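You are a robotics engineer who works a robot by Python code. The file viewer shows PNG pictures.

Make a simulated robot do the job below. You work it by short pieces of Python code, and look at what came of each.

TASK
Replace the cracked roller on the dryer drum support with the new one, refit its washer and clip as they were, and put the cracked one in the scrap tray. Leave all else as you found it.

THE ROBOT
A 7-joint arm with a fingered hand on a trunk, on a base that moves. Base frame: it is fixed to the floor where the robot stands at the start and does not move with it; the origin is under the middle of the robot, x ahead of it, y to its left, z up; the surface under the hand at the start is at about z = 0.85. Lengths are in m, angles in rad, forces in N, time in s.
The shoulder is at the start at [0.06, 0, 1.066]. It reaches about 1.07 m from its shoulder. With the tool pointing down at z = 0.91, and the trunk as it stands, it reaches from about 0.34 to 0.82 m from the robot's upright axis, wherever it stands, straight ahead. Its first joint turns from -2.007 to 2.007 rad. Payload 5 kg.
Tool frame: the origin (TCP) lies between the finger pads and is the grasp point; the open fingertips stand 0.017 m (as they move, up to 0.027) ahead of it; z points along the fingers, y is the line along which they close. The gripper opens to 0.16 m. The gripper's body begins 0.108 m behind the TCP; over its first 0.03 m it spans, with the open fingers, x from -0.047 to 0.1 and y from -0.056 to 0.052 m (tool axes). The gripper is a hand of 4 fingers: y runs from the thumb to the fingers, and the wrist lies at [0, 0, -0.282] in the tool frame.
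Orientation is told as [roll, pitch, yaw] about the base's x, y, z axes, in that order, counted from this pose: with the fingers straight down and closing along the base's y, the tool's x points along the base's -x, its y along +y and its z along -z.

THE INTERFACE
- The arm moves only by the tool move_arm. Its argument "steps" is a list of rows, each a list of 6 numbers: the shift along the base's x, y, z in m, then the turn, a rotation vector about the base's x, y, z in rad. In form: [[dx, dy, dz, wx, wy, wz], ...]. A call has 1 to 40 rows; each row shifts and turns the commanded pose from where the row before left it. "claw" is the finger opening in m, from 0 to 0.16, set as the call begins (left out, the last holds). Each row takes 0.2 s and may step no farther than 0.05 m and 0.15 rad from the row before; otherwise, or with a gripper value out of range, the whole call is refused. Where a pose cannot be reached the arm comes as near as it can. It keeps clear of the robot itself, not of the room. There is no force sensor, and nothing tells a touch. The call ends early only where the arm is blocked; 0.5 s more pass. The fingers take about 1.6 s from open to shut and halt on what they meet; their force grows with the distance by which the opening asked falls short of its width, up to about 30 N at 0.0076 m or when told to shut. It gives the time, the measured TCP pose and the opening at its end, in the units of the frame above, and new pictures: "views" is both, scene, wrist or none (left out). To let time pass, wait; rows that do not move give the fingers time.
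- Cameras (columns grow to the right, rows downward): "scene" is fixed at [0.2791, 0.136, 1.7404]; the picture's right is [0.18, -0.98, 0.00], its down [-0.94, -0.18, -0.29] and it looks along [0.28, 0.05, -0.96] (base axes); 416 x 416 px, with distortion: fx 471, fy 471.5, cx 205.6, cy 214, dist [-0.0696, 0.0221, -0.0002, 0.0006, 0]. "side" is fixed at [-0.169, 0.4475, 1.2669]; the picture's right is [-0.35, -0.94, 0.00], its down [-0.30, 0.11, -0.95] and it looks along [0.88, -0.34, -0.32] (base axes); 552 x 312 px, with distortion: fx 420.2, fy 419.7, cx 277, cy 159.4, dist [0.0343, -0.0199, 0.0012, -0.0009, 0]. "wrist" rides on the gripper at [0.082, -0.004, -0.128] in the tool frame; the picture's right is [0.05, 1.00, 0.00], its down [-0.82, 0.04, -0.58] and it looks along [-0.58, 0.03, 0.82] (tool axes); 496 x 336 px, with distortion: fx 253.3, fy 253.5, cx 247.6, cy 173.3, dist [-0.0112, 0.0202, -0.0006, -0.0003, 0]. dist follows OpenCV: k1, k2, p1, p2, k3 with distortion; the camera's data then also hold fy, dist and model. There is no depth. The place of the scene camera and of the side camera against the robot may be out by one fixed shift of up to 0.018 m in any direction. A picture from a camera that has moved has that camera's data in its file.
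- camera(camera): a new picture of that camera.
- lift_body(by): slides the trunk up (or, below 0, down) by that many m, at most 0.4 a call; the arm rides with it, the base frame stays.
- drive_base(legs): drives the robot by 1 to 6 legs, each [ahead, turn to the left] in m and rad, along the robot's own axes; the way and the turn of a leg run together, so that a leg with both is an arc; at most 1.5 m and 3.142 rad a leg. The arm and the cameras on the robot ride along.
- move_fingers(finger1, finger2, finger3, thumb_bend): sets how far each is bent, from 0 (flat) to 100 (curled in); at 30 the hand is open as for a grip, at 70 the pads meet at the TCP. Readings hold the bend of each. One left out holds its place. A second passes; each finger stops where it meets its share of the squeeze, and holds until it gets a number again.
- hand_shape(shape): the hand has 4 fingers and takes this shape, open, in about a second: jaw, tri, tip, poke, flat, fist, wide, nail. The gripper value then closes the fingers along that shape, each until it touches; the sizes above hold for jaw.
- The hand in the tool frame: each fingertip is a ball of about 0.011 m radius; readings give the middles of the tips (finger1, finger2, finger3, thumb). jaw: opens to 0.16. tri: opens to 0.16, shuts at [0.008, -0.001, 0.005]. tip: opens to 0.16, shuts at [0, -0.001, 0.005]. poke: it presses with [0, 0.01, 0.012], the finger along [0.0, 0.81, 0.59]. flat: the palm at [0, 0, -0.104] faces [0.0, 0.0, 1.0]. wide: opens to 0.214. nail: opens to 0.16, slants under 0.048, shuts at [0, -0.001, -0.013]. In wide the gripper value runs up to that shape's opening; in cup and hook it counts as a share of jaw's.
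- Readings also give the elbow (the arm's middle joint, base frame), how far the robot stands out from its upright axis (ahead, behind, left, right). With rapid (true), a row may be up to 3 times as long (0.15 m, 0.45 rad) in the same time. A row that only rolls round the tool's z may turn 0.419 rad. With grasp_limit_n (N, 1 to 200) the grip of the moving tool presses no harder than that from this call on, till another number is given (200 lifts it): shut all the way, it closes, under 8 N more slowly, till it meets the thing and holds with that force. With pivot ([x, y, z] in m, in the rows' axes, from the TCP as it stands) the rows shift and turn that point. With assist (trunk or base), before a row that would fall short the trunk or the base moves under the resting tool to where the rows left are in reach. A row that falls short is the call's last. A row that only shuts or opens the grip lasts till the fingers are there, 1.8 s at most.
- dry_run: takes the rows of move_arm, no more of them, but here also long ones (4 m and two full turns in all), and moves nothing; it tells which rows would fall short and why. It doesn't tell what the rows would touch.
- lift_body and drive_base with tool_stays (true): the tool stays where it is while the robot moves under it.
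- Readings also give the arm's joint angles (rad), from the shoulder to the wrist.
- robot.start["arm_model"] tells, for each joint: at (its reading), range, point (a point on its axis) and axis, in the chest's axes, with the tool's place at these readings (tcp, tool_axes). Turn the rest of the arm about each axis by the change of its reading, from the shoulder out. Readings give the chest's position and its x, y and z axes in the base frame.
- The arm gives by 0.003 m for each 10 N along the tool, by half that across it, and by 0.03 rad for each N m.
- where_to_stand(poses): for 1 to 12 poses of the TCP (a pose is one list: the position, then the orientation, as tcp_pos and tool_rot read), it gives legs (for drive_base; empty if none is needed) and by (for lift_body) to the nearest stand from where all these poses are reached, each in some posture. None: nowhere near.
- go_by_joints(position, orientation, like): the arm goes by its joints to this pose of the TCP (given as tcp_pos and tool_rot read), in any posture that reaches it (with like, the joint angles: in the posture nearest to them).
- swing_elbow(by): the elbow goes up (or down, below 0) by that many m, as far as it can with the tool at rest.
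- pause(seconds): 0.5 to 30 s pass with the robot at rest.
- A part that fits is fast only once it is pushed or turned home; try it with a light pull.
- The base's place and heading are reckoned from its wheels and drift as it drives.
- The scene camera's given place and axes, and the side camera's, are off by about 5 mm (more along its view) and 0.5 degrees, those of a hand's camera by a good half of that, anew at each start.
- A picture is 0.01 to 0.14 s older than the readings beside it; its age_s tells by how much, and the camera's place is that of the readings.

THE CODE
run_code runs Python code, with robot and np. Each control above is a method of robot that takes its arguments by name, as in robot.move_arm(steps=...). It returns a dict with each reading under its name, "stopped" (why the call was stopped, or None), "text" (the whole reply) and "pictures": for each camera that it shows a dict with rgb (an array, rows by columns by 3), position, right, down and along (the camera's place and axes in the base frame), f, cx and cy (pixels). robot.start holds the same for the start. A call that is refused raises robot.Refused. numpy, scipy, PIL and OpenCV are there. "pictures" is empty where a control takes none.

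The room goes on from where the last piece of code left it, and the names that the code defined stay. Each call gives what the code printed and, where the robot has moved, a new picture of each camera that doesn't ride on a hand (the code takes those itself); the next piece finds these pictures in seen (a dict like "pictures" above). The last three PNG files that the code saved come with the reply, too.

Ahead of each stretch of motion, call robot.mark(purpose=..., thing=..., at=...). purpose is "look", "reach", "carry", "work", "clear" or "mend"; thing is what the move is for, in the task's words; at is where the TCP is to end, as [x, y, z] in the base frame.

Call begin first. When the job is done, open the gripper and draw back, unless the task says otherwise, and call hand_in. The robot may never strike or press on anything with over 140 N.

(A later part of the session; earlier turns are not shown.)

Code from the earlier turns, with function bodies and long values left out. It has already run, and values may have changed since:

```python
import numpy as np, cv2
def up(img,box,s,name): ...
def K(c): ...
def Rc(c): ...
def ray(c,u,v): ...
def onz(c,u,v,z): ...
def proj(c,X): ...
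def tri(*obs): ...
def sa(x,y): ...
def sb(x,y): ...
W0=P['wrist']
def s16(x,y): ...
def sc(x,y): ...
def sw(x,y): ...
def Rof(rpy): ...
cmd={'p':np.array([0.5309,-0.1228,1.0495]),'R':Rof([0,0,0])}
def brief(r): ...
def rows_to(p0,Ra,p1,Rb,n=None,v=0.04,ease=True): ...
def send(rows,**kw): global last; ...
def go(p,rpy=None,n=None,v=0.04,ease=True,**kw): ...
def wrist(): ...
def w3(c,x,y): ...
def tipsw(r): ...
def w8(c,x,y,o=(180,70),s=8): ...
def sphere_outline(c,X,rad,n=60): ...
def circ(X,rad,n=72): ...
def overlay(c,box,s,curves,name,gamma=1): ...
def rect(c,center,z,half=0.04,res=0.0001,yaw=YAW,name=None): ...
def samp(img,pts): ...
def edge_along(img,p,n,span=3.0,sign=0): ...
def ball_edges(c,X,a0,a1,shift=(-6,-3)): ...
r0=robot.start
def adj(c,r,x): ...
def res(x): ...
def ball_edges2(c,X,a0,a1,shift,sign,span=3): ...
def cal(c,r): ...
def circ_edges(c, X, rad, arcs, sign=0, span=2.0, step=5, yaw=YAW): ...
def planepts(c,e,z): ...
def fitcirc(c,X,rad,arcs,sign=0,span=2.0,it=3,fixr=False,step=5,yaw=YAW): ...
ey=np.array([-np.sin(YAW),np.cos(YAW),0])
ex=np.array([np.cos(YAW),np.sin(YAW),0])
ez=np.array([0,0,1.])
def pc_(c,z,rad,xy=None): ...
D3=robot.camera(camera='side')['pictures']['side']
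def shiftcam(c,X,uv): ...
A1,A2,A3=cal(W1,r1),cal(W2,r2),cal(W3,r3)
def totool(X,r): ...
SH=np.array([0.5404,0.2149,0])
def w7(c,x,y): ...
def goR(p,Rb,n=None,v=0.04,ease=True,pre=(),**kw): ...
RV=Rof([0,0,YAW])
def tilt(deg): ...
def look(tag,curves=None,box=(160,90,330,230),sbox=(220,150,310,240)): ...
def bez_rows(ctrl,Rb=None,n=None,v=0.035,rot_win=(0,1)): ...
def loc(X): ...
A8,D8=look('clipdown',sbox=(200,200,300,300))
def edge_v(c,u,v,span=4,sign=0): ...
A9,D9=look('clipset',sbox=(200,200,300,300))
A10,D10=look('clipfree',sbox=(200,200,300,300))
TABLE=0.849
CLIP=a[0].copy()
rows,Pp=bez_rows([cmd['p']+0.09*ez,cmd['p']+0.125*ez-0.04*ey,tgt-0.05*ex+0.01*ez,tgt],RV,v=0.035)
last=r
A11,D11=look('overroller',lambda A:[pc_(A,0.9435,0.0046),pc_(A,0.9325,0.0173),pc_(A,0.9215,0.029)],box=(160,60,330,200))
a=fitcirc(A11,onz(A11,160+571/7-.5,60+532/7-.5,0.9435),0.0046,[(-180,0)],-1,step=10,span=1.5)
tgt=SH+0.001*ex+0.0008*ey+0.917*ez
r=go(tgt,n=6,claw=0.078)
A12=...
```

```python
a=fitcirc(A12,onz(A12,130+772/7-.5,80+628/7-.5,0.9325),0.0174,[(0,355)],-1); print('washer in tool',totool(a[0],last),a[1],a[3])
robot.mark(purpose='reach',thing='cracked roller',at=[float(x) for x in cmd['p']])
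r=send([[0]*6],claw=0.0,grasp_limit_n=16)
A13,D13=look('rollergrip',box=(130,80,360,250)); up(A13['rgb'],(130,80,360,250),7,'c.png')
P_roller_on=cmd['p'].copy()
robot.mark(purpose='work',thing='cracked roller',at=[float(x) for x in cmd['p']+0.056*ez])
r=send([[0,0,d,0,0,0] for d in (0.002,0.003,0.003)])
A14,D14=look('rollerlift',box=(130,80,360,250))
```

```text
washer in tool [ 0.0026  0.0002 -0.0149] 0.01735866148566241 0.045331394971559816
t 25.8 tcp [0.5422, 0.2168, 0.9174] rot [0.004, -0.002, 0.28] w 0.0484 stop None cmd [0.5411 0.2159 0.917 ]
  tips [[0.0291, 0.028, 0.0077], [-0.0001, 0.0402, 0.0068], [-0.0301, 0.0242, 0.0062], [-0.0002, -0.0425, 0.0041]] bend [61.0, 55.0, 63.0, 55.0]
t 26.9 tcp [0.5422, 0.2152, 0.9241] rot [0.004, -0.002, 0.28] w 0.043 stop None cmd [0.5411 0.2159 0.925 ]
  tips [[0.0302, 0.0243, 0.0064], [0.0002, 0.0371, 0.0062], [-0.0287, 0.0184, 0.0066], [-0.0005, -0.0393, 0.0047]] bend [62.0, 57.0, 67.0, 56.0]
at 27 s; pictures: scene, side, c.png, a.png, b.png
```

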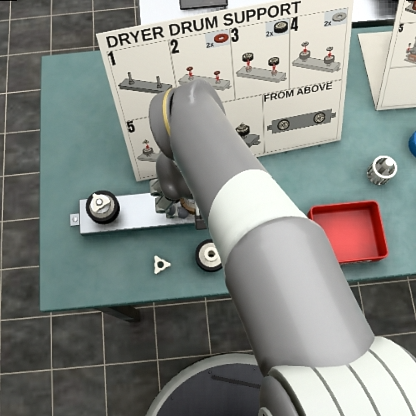

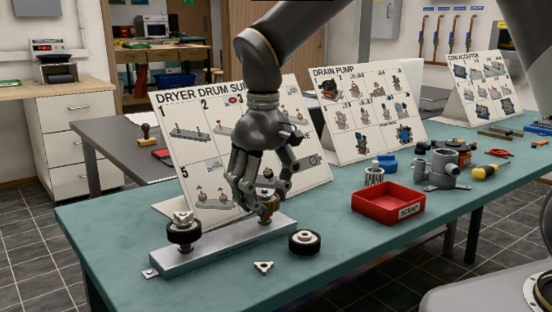

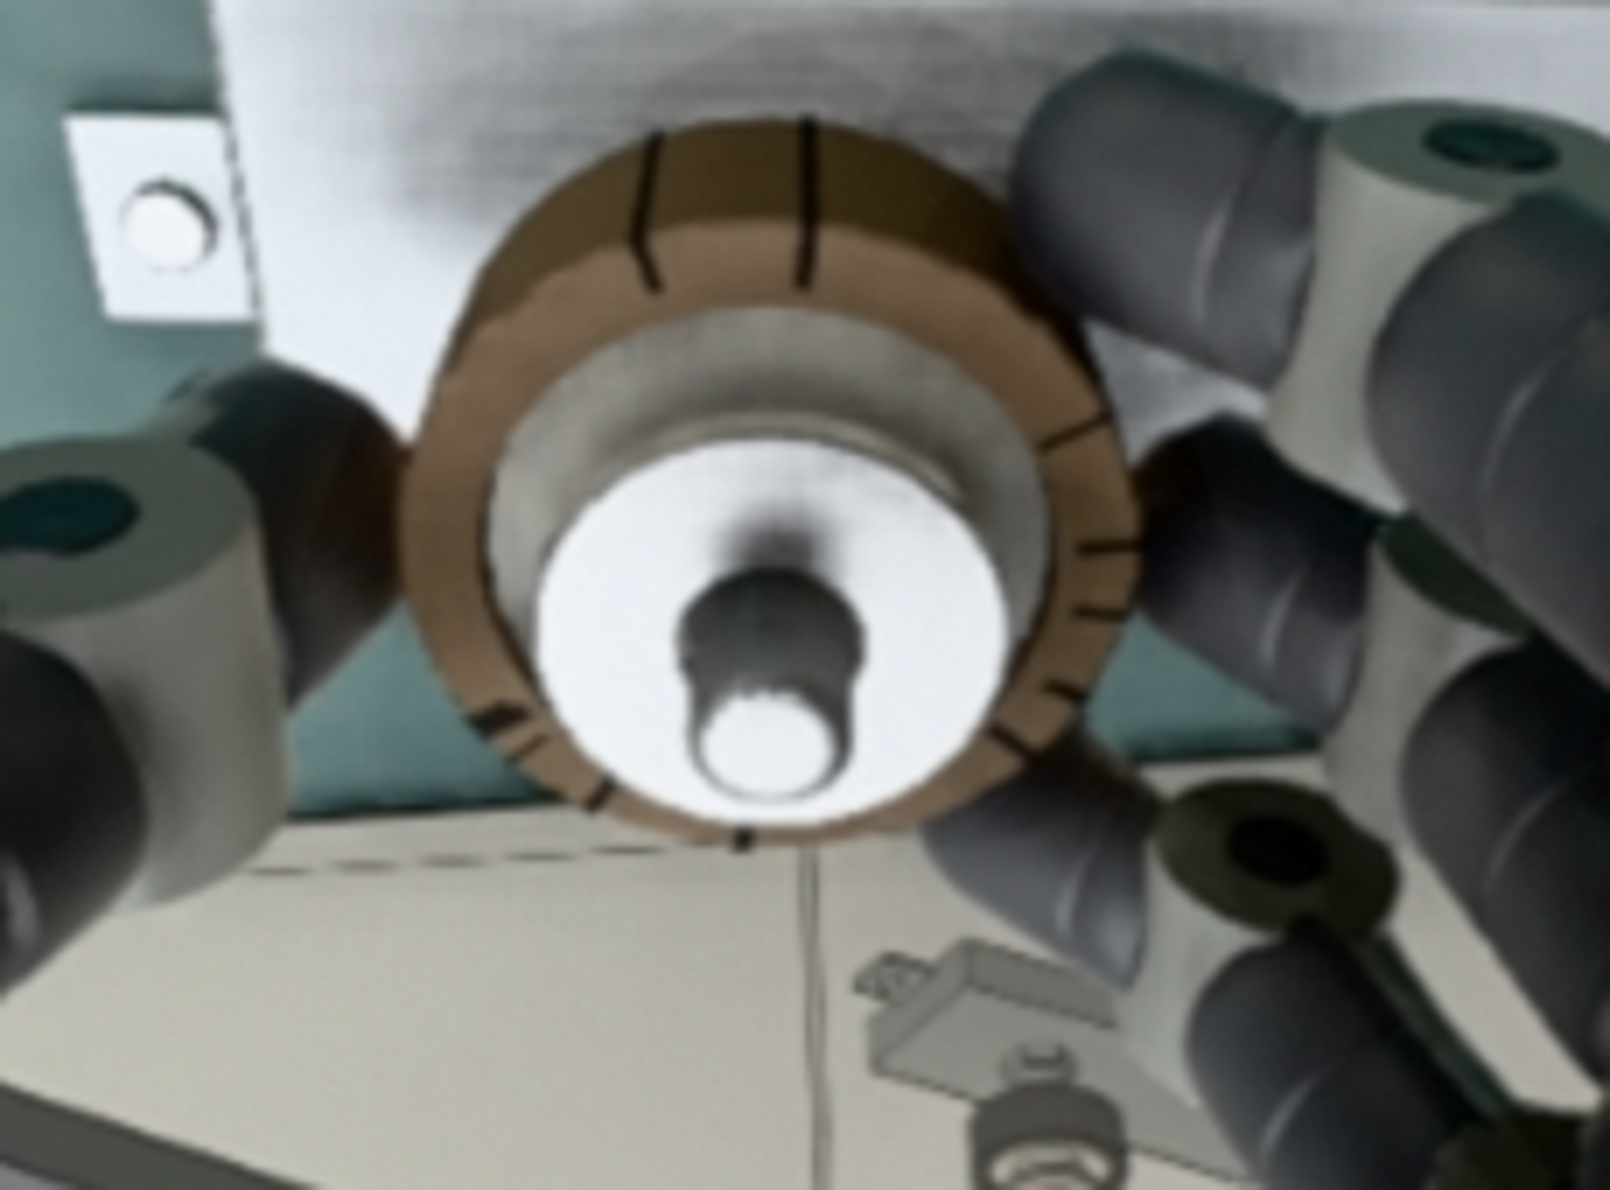

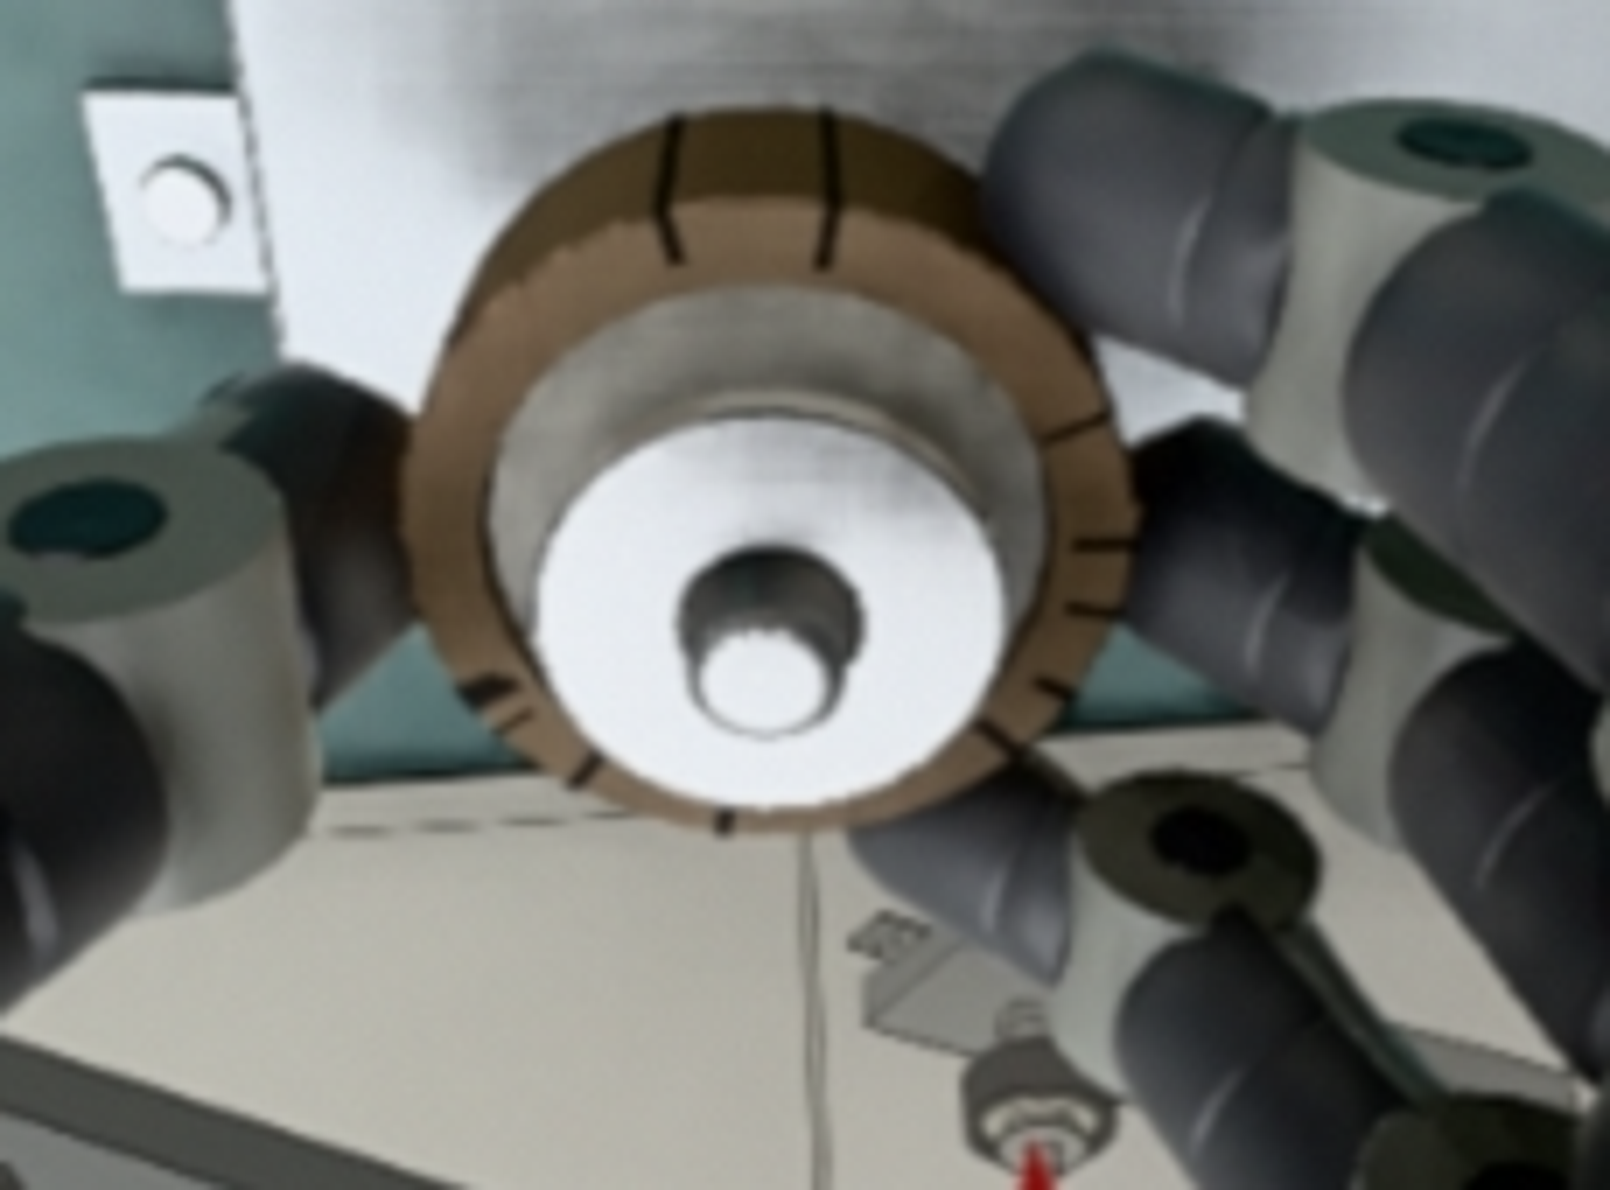

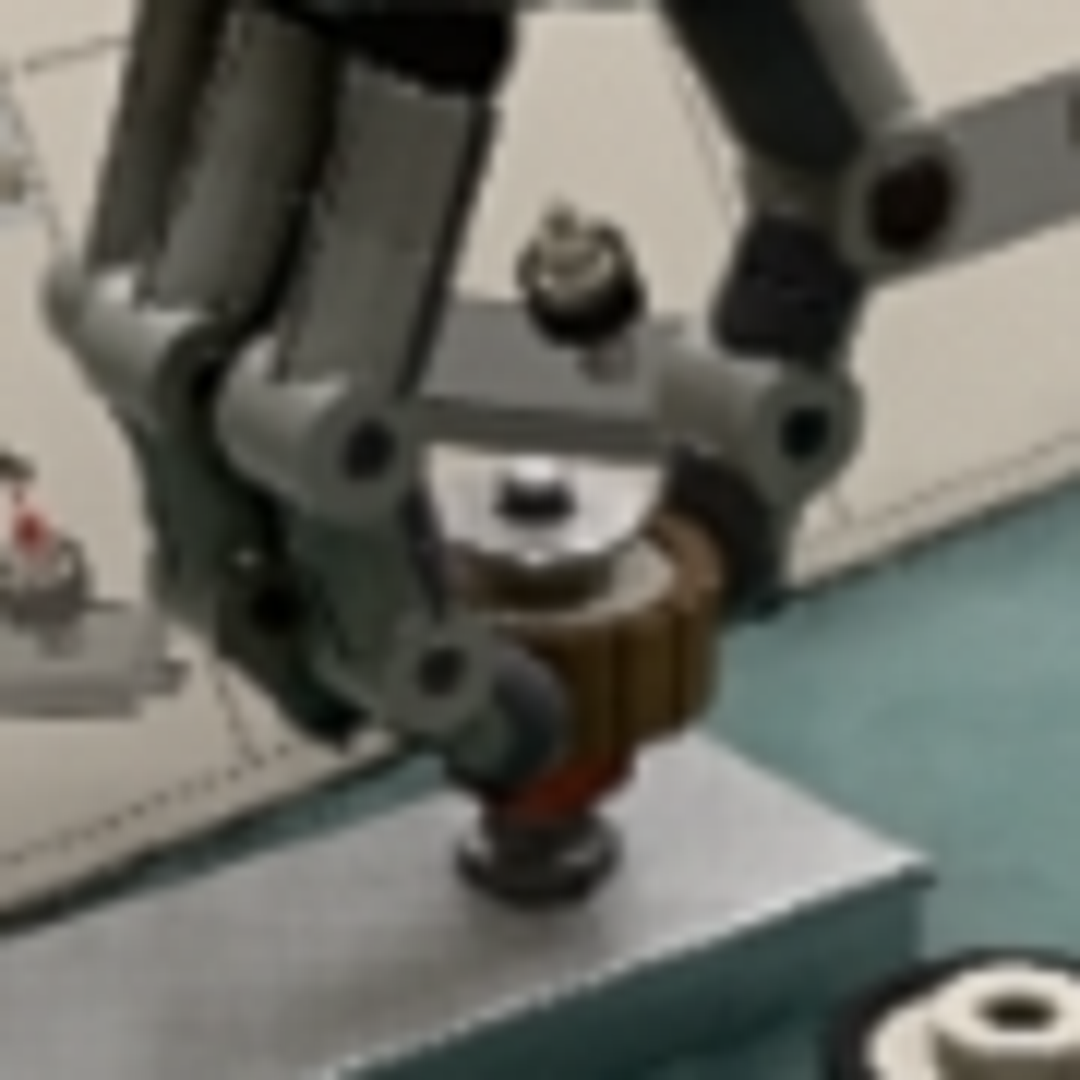

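```python
A0=cal(W0,r0)
print('tray corner',[ (loc(x[0]),x[1]) for x in [tri(w3(A0,1040,358),w3(A1,321,261))]])
for z in (0.876,0.88):
    print(z,'rim outer W1',loc(np.array([onz(*w3(A1,u,v),z) for u,v in[(270,0),(300,120),(329,240),(280,267),(100,263)]])))
    print(z,'rim outer W0',loc(np.array([onz(*w3(A0,u,v),z) for u,v in[(1043,100),(1046,330),(990,60),(700,143),(667,200),(727,410),(780,425),(1010,373)]])))
for z in (0.874,0.876,0.878):
    a=fitcirc(A1,onz(*w3(A1,937,40),z),0.029,[(20,160)],1); b=fitcirc(A1,onz(*w3(A1,937,40),z),0.022,[(-10,190)],-1,span=3)
    print(z,'new tyre',loc(a[0]),a[1],'inner',loc(b[0]),b[1])
for z in (0.882,0.884,0.886):
    a=fitcirc(A1,onz(*w3(A1,941,43),z),0.0068,[(0,350)],1,step=10); print(z,'hole',loc(a[0]),a[1], 'A8',loc(onz(A8,177/3-.5,150+62/3-.5,z)))
```

```text
tray corner [(array([[-0.0304, -0.2141,  0.8876]]), [np.float64(0.0013631760209282967), np.float64(0.0013631760209283019)])]
0.876 rim outer W1 [[-0.0993 -0.2146  0.876 ]
 [-0.0688 -0.2153  0.876 ]
 [-0.0326 -0.2161  0.876 ]
 [-0.0226 -0.2355  0.876 ]
 [-0.0206 -0.2962  0.876 ]]
0.876 rim outer W0 [[-0.1221 -0.209   0.876 ]
 [-0.0378 -0.2079  0.876 ]
 [-0.1381 -0.2263  0.876 ]
 [-0.1357 -0.3271  0.876 ]
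 [-0.1201 -0.3438  0.876 ]
 [-0.0319 -0.3427  0.876 ]
 [-0.0196 -0.3217  0.876 ]
 [-0.0219 -0.2227  0.876 ]]
0.88 rim outer W1 [[-0.0994 -0.2126  0.88  ]
 [-0.0695 -0.2133  0.88  ]
 [-0.0338 -0.2141  0.88  ]
 [-0.0239 -0.2331  0.88  ]
 [-0.0219 -0.293   0.88  ]]
0.88 rim outer W0 [[-0.1229 -0.2103  0.88  ]
 [-0.0397 -0.2092  0.88  ]
 [-0.1387 -0.2273  0.88  ]
 [-0.1363 -0.3268  0.88  ]
 [-0.1209 -0.3433  0.88  ]
 [-0.0338 -0.3421  0.88  ]
 [-0.0217 -0.3215  0.88  ]
 [-0.024  -0.2238  0.88  ]]
0.874 new tyre [[-0.1002 -0.0201  0.874 ]] 0.030374775021421954 inner [[-0.0993 -0.0202  0.874 ]] 0.022586501603348536
0.876 new tyre [[-0.1002 -0.0206  0.876 ]] 0.030149841590280668 inner [[-0.0994 -0.0206  0.876 ]] 0.02241851065513558
0.878 new tyre [[-0.1003 -0.021   0.878 ]] 0.02992526845242908 inner [[-0.0994 -0.021   0.878 ]] 0.022250519318424866
0.882 hole [[-0.0992 -0.0203  0.882 ]] 0.006297128891242203 A8 [[-0.0987 -0.0188  0.882 ]]
0.884 hole [[-0.0992 -0.0208  0.884 ]] 0.006248855506007973 A8 [[-0.1001 -0.0171  0.884 ]]
0.886 hole [[-0.0993 -0.0212  0.886 ]] 0.006200581937719371 A8 [[-0.1016 -0.0154  0.886 ]]
at 27 s; pictures: none, as the robot has not moved
```

```python
robot.mark(purpose='work',thing='cracked roller',at=[float(x) for x in [*cmd['p'][:2],0.977]])
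r=go([*cmd['p'][:2],0.977],n=8)
A15,D15=look('rolleroff',box=(130,40,360,250))
```

```text
t 28.9 tcp [0.5416, 0.2174, 0.9755] rot [0.004, -0.002, 0.28] w 0.043 stop None cmd [0.5411 0.2159 0.977 ]
  tips [[0.0296, 0.0253, 0.0064], [0.0002, 0.0371, 0.0062], [-0.0303, 0.0171, 0.0067], [-0.0005, -0.0393, 0.0047]] bend [63.0, 57.0, 67.0, 56.0]
at 29 s; pictures: scene, side, a.png, b.png
```

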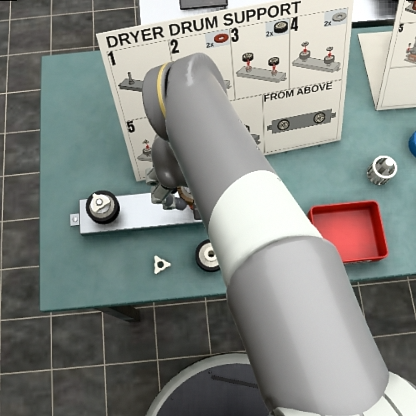

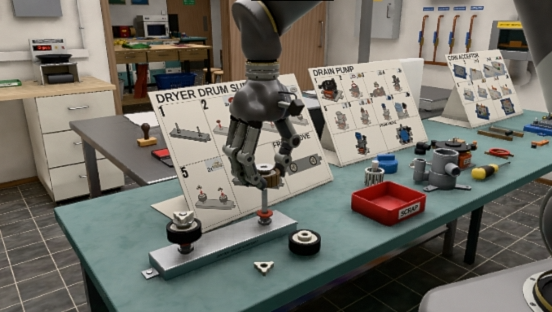

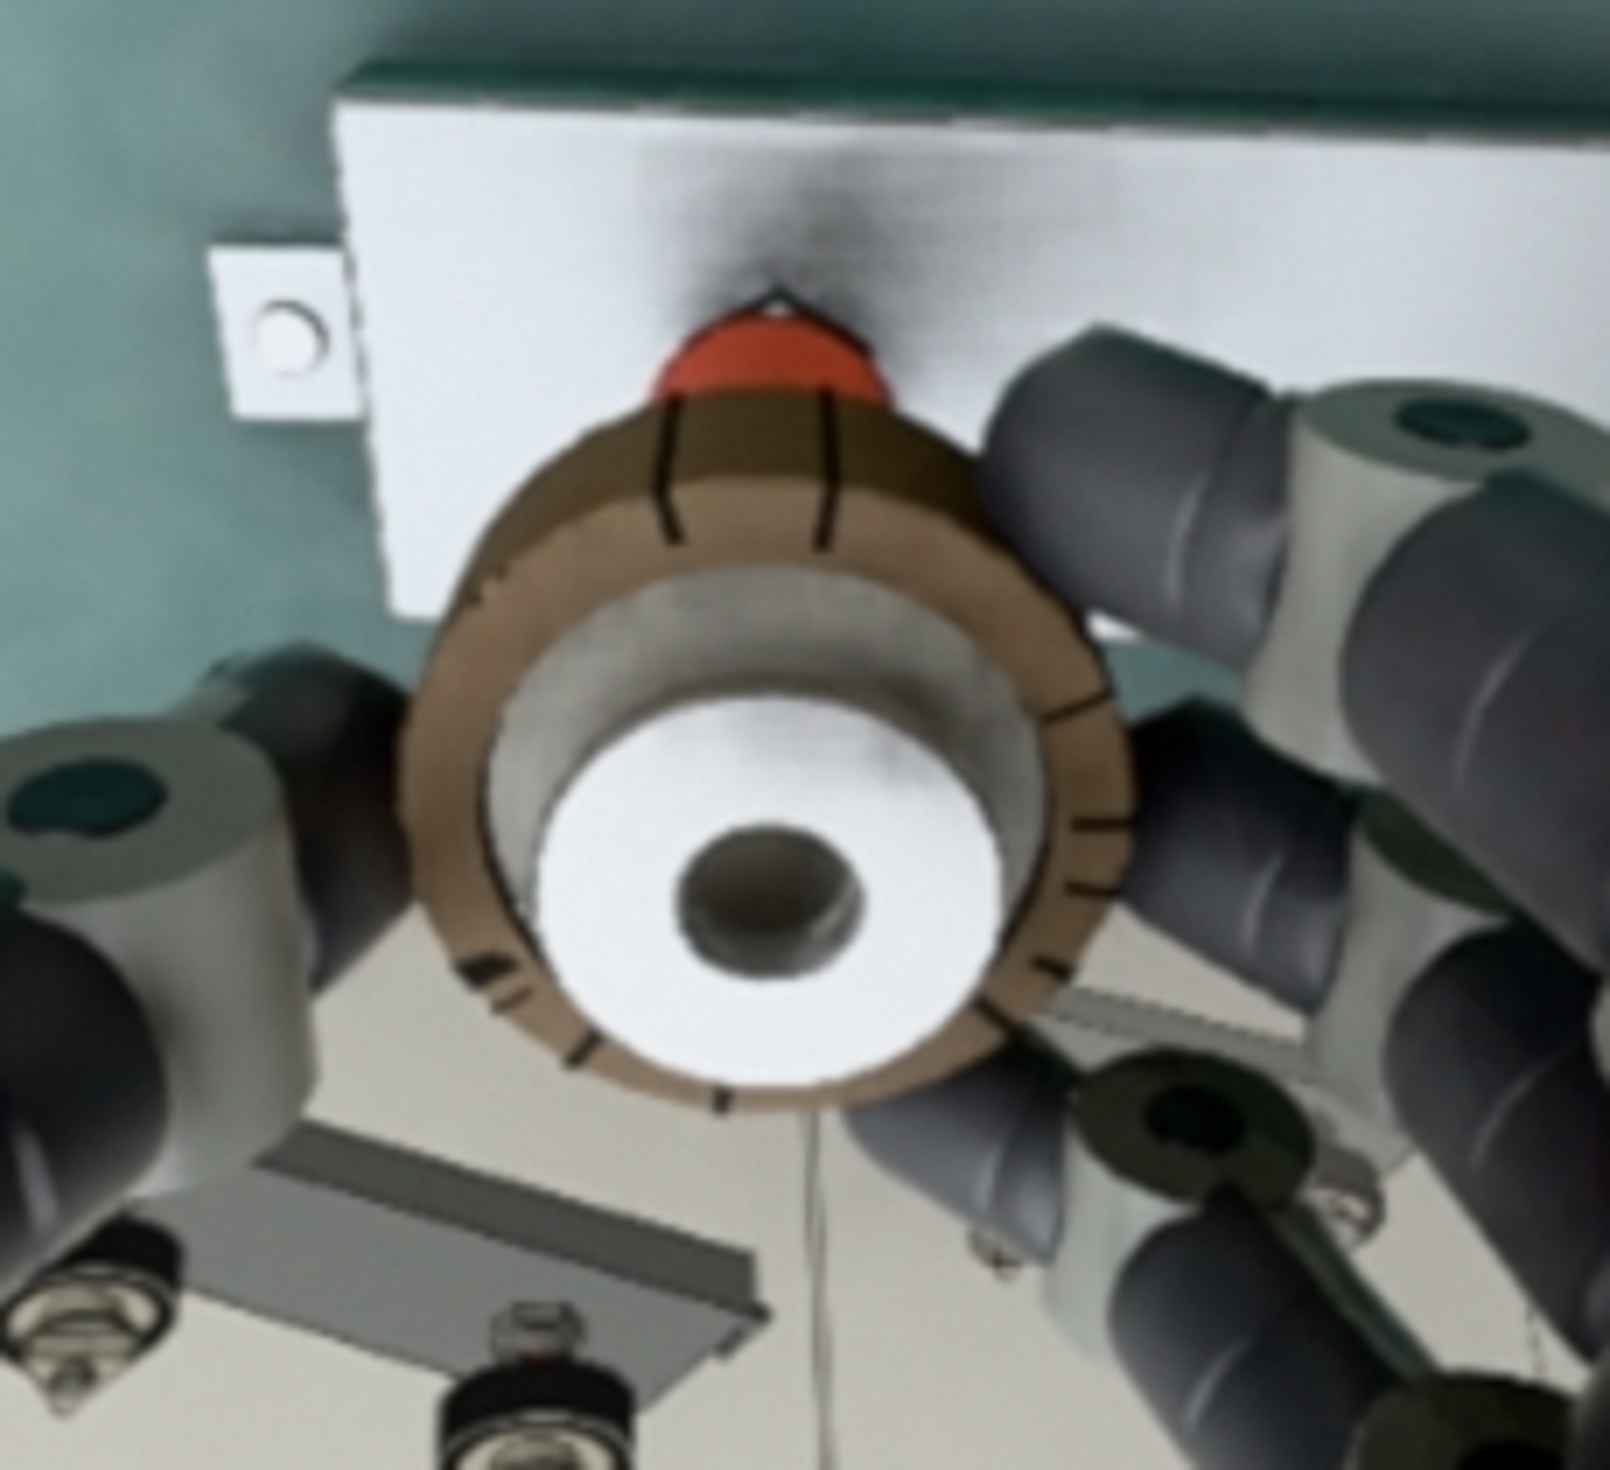

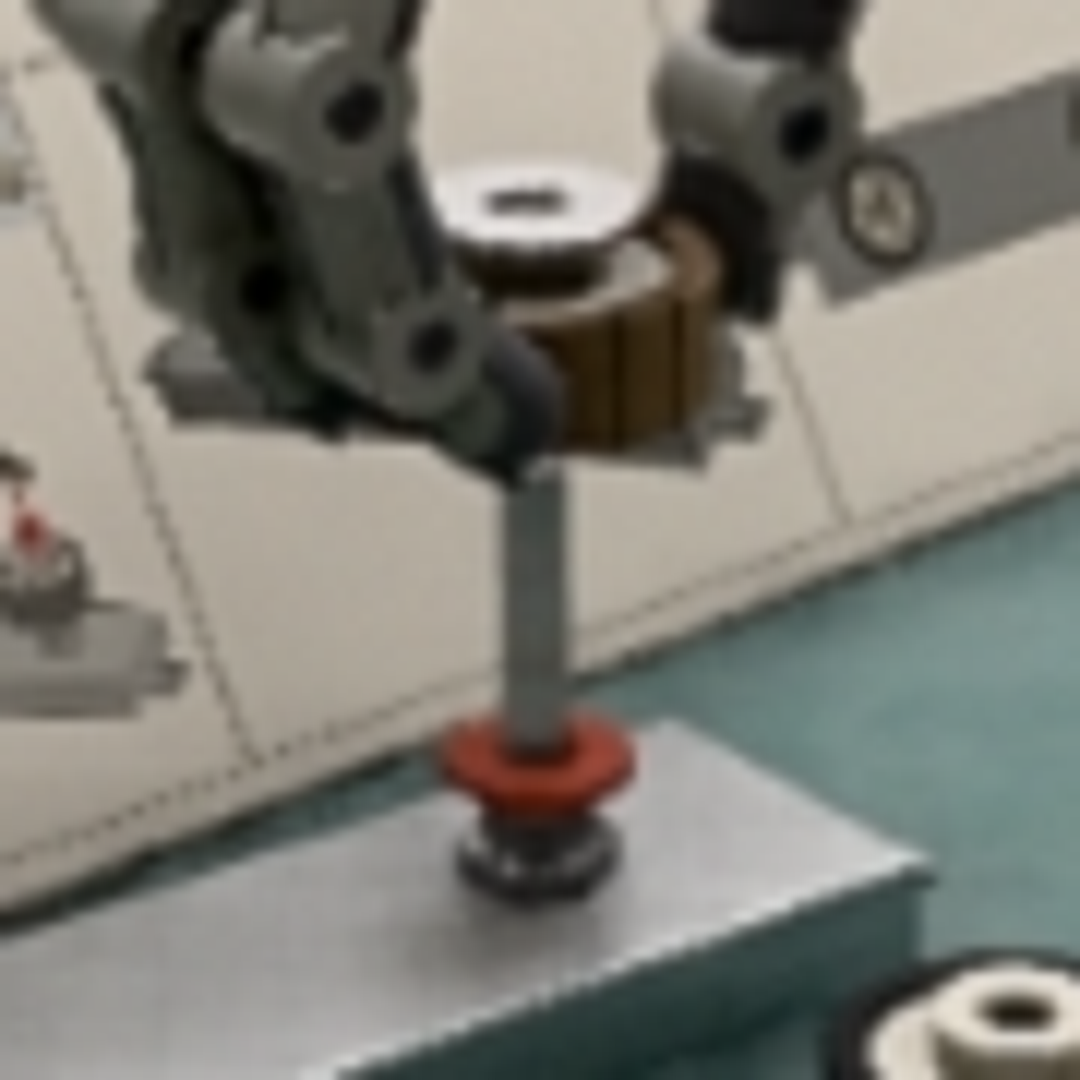

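```python
TMP=SH-0.092*ex-0.137*ey
tgt=TMP+0.002*ex+0.0005*ey+0.8745*ez
rows,Pp=bez_rows([cmd['p']-0.03*ex-0.05*ey+0.008*ez,tgt+0.11*ez,tgt+0.07*ez,tgt],None,v=0.022)
print(len(rows)); print(loc(Pp))
robot.mark(purpose='carry',thing='cracked roller with the washer on it',at=[float(x) for x in tgt])
r=send(rows)
A16,D16=look('crackdown',box=(130,60,420,250),sbox=(290,180,390,280))
```

```text
17
[[ 0.001   0.0008  0.977 ]
 [-0.0002 -0.0012  0.9773]
 [-0.0037 -0.0069  0.9781]
 [-0.0092 -0.0157  0.9791]
 [-0.0165 -0.0272  0.98  ]
 [-0.0253 -0.0408  0.9804]
 [-0.0353 -0.056   0.98  ]
 [-0.0462 -0.0723  0.9783]
 [-0.0575 -0.089   0.9746]
 [-0.0685 -0.1053  0.9677]
 [-0.0782 -0.1194  0.9565]
 [-0.0849 -0.1291  0.9409]
 [-0.0882 -0.1339  0.9236]
 [-0.0895 -0.1358  0.9076]
 [-0.0899 -0.1364  0.894 ]
 [-0.09   -0.1365  0.8835]
 [-0.09   -0.1365  0.8769]
 [-0.09   -0.1365  0.8745]]
t 32.8 tcp [0.4917, 0.0598, 0.8744] rot [-0.003, 0.004, 0.279] w 0.043 stop None cmd [0.4915 0.0589 0.8745]
  tips [[0.0296, 0.0253, 0.0064], [0.0002, 0.0371, 0.0062], [-0.0303, 0.0171, 0.0067], [-0.0005, -0.0393, 0.0047]] bend [63.0, 57.0, 67.0, 56.0]
at 33 s; pictures: scene, side, b.png
```

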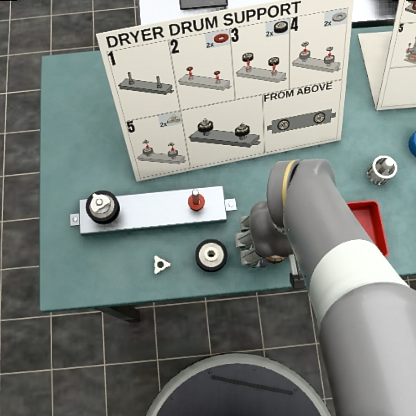

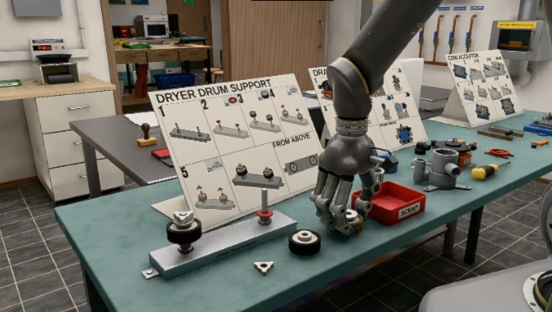

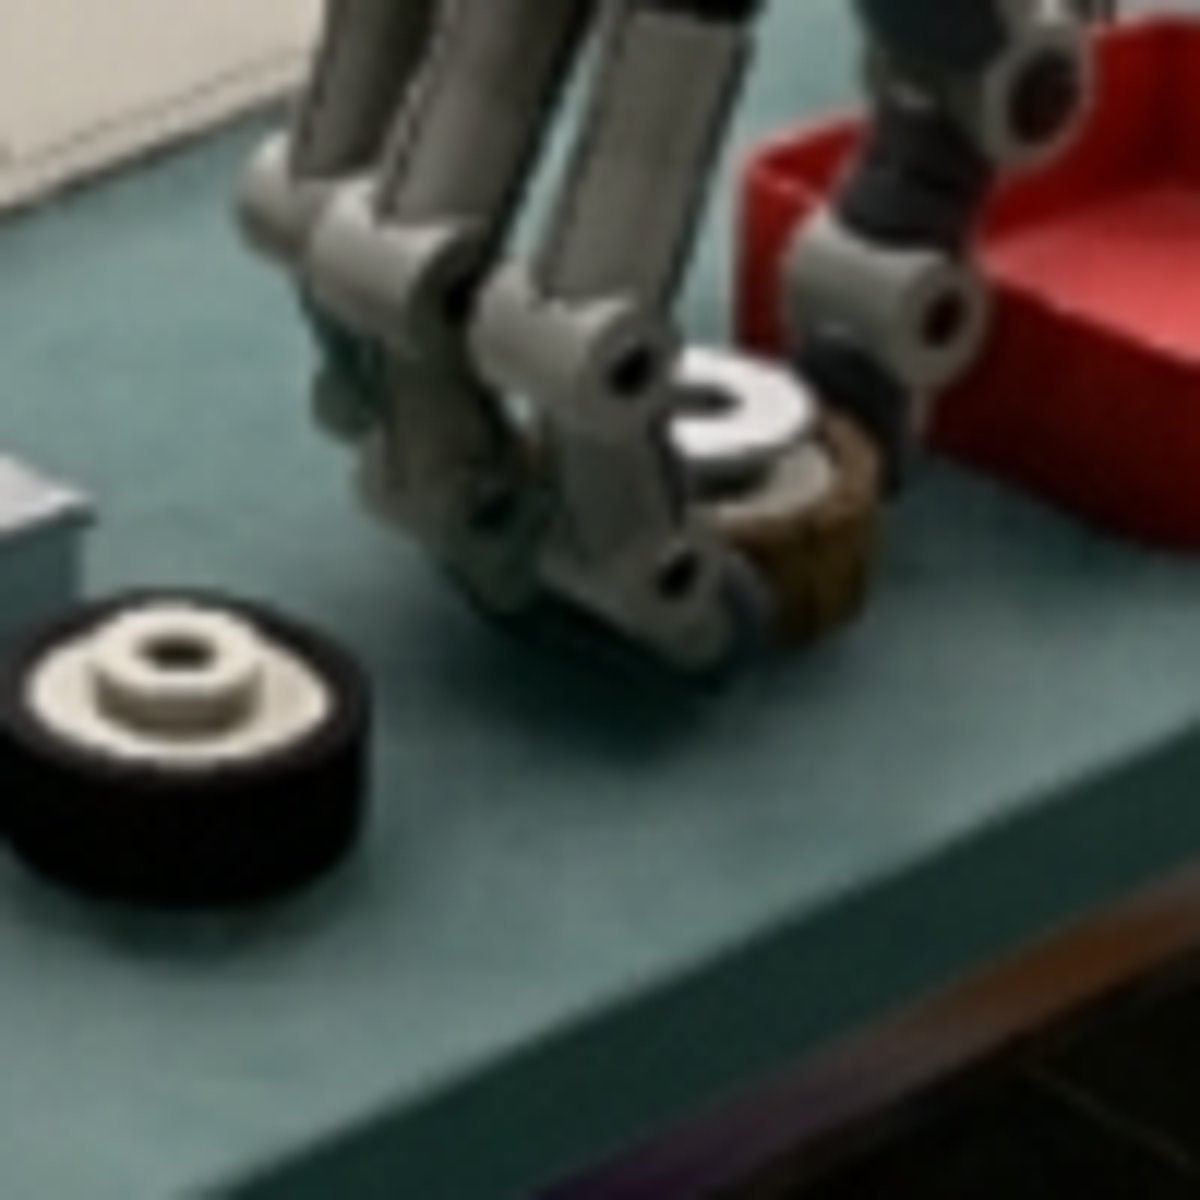

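```python
DS=shiftcam(dict(D3,position=D3['position']+np.array([-0.008,0.011,-0.005])),[*SH[:2],0.9435],(220+(535+.5)/12-.5,150+(468+.5)/12-.5)); print(DS['position']-D3['position'])
def height_at(c,uv,xy):
    o,d=ray(c,*uv); h=d[:2]/np.linalg.norm(d[:2]); t=((np.array(xy[:2])-o[:2])@h)/np.linalg.norm(d[:2]); X=o+t*d; return X[2],np.cross(np.r_[h,0],np.r_[X[:2]-np.array(xy[:2]),0])[2]
NEW=SH-0.0995*ex-0.0205*ey
f12=lambda x,y,o:(o[0]+(x+.5)/12-.5,o[1]+(y+.5)/12-.5)
print('new hub',height_at(DS,f12(175,652,(290,180)),NEW))
print('washer',height_at(DS,f12(705,402,(290,180)),TMP))
print('washer on shaft',height_at(DS,f12(537,548,(220,150)),SH),'red',height_at(DS,f12(538,758,(220,150)),SH),'clip top',height_at(DS,f12(538,480,(220,150)),SH))
print('parked clip',height_at(DS,f12(735,793,(200,200)),CLIP))
up(A16['rgb'],(100,40,450,280),4,'a.png')
Dn=dict(DS,rgb=D16['rgb'])
overlay(Dn,(280,190,390,270),12,[pc_(Dn,0.849,0.0295,NEW),pc_(Dn,0.876,0.0295,NEW),pc_(Dn,0.849,0.0295,TMP),pc_(Dn,0.876,0.0295,TMP)],'b.png',0.5)
```

```text
[-0.0075  0.0125 -0.005 ]
new hub (np.float64(0.8813748205071774), np.float64(0.0008634129389203279))
washer (np.float64(0.8870789682641508), np.float64(-0.003525237195876841))
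washer on shaft (np.float64(0.929350094310498), np.float64(-0.00019189092032635352)) red (np.float64(0.8914840574045948), np.float64(-5.829691420775718e-06)) clip top (np.float64(0.9413810069880078), np.float64(-0.00046727312529201644))
parked clip (np.float64(0.8554493195804059), np.float64(0.0008954017662870959))
at 33 s; pictures: a.png, b.png
```

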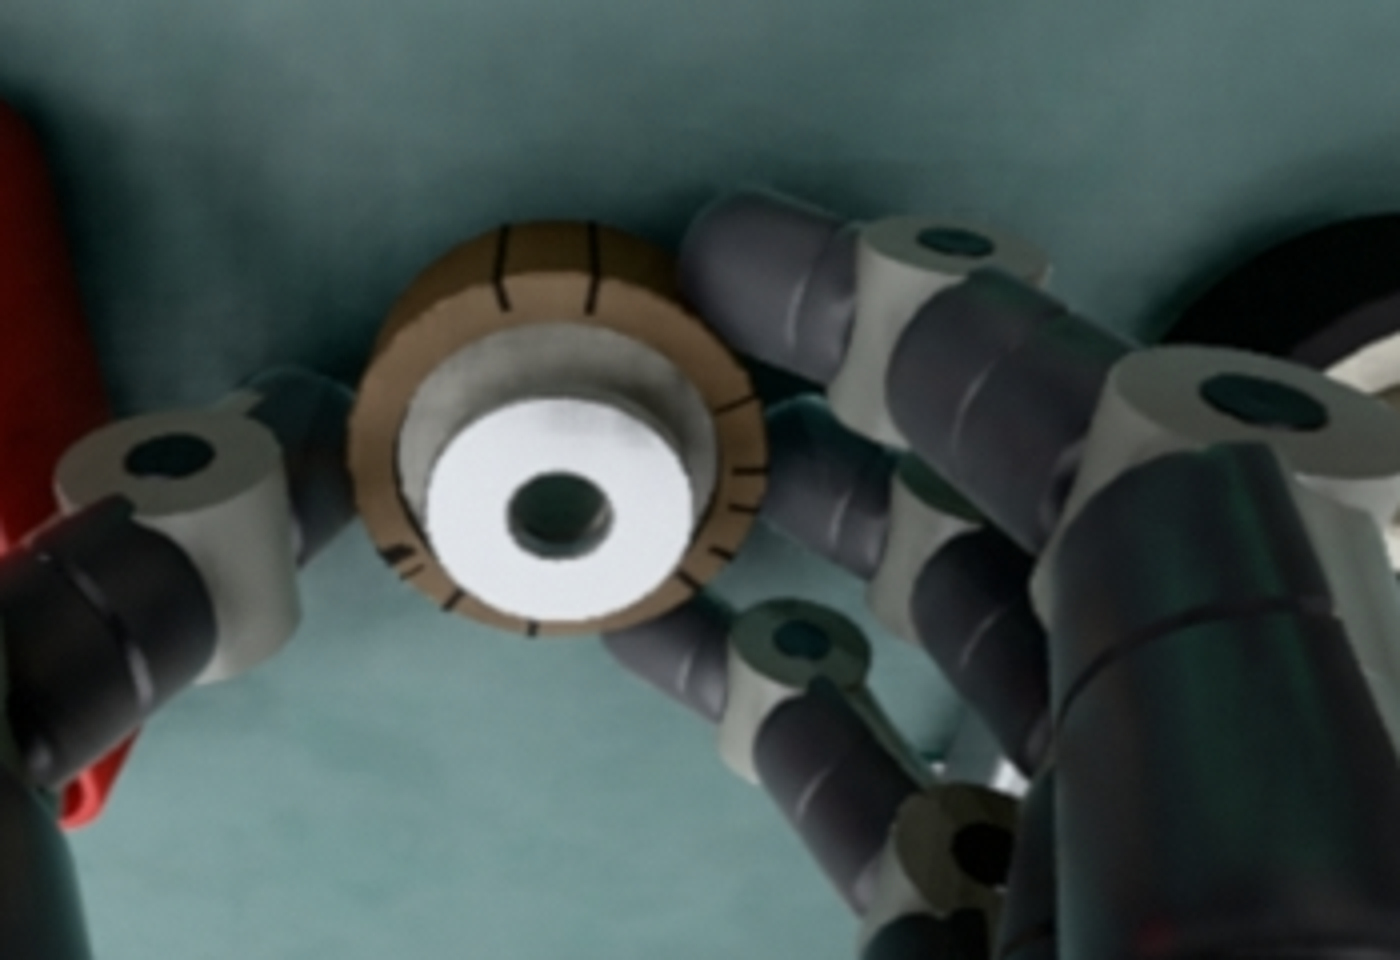

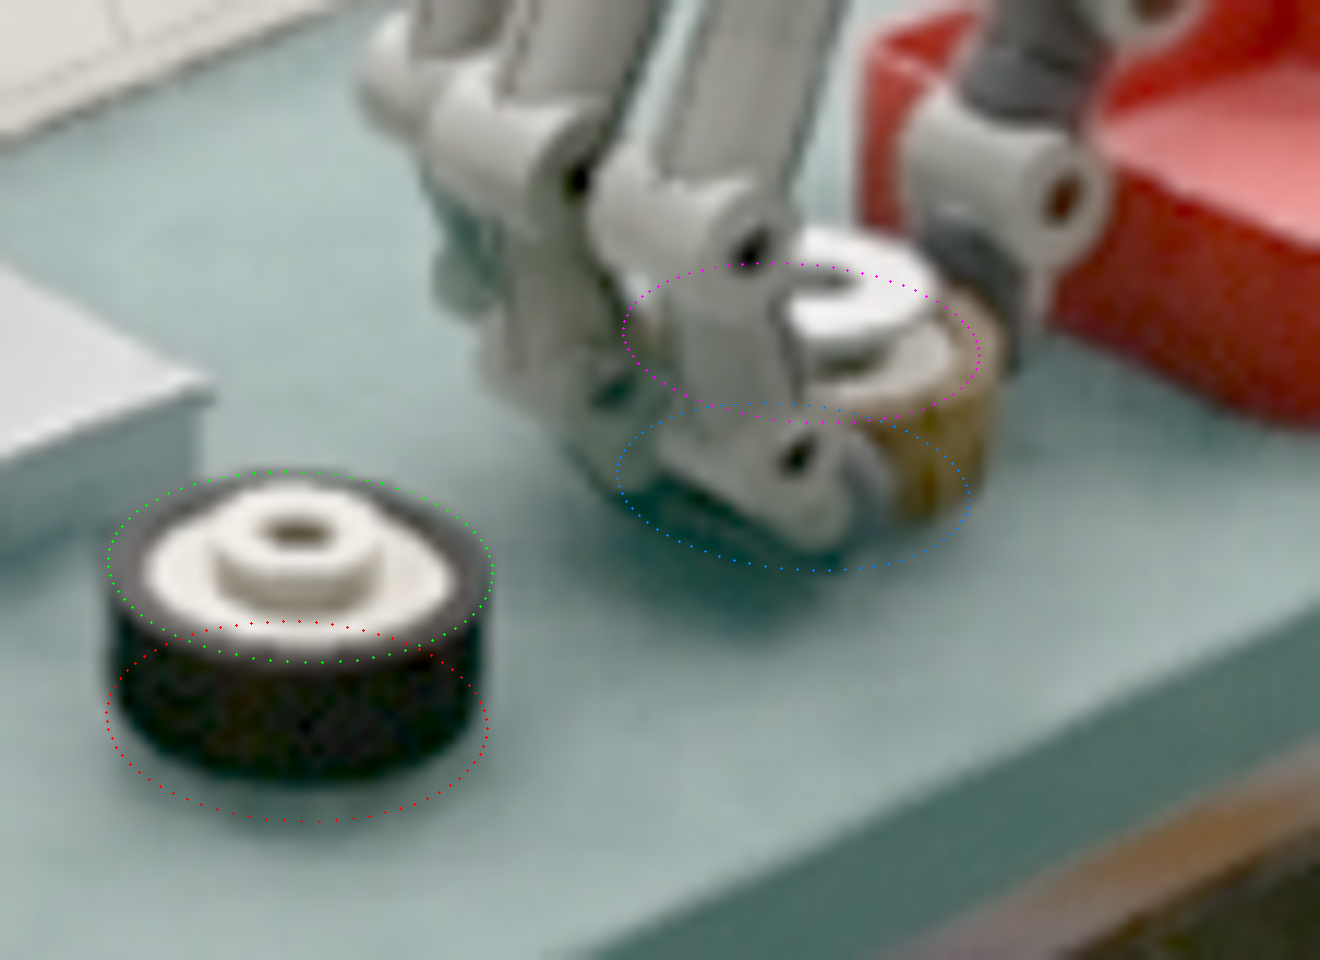

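```python
robot.mark(purpose='carry',thing='cracked roller with the washer on it',at=[float(x) for x in cmd['p']-0.0028*ez])
r=send([[0,0,-0.0028,0,0,0],[0]*6])
robot.mark(purpose='clear',thing='cracked roller',at=[float(x) for x in cmd['p']])
r=send([[0]*6],claw=0.074)
A17,D17=look('crackfree',box=(150,70,350,230),sbox=(290,180,390,280))
```

```text
t 33.3 tcp [0.4918, 0.0583, 0.8746] rot [-0.003, 0.004, 0.279] w 0.043 stop None cmd [0.4915 0.0589 0.8717]
  tips [[0.0296, 0.0253, 0.0064], [0.0002, 0.0371, 0.0062], [-0.0303, 0.0171, 0.0067], [-0.0005, -0.0393, 0.0047]] bend [63.0, 57.0, 67.0, 56.0]
t 34.5 tcp [0.4923, 0.057, 0.8721] rot [-0.003, 0.006, 0.279] w 0.0762 stop None cmd [0.4915 0.0589 0.8717]
  tips [[0.0307, 0.0482, 0.0072], [0.0005, 0.0489, 0.006], [-0.0303, 0.0464, 0.0074], [-0.0002, -0.0512, 0.0039]] bend [51.0, 51.0, 52.0, 50.0]
at 35 s; pictures: scene, side, a.png, b.png
```

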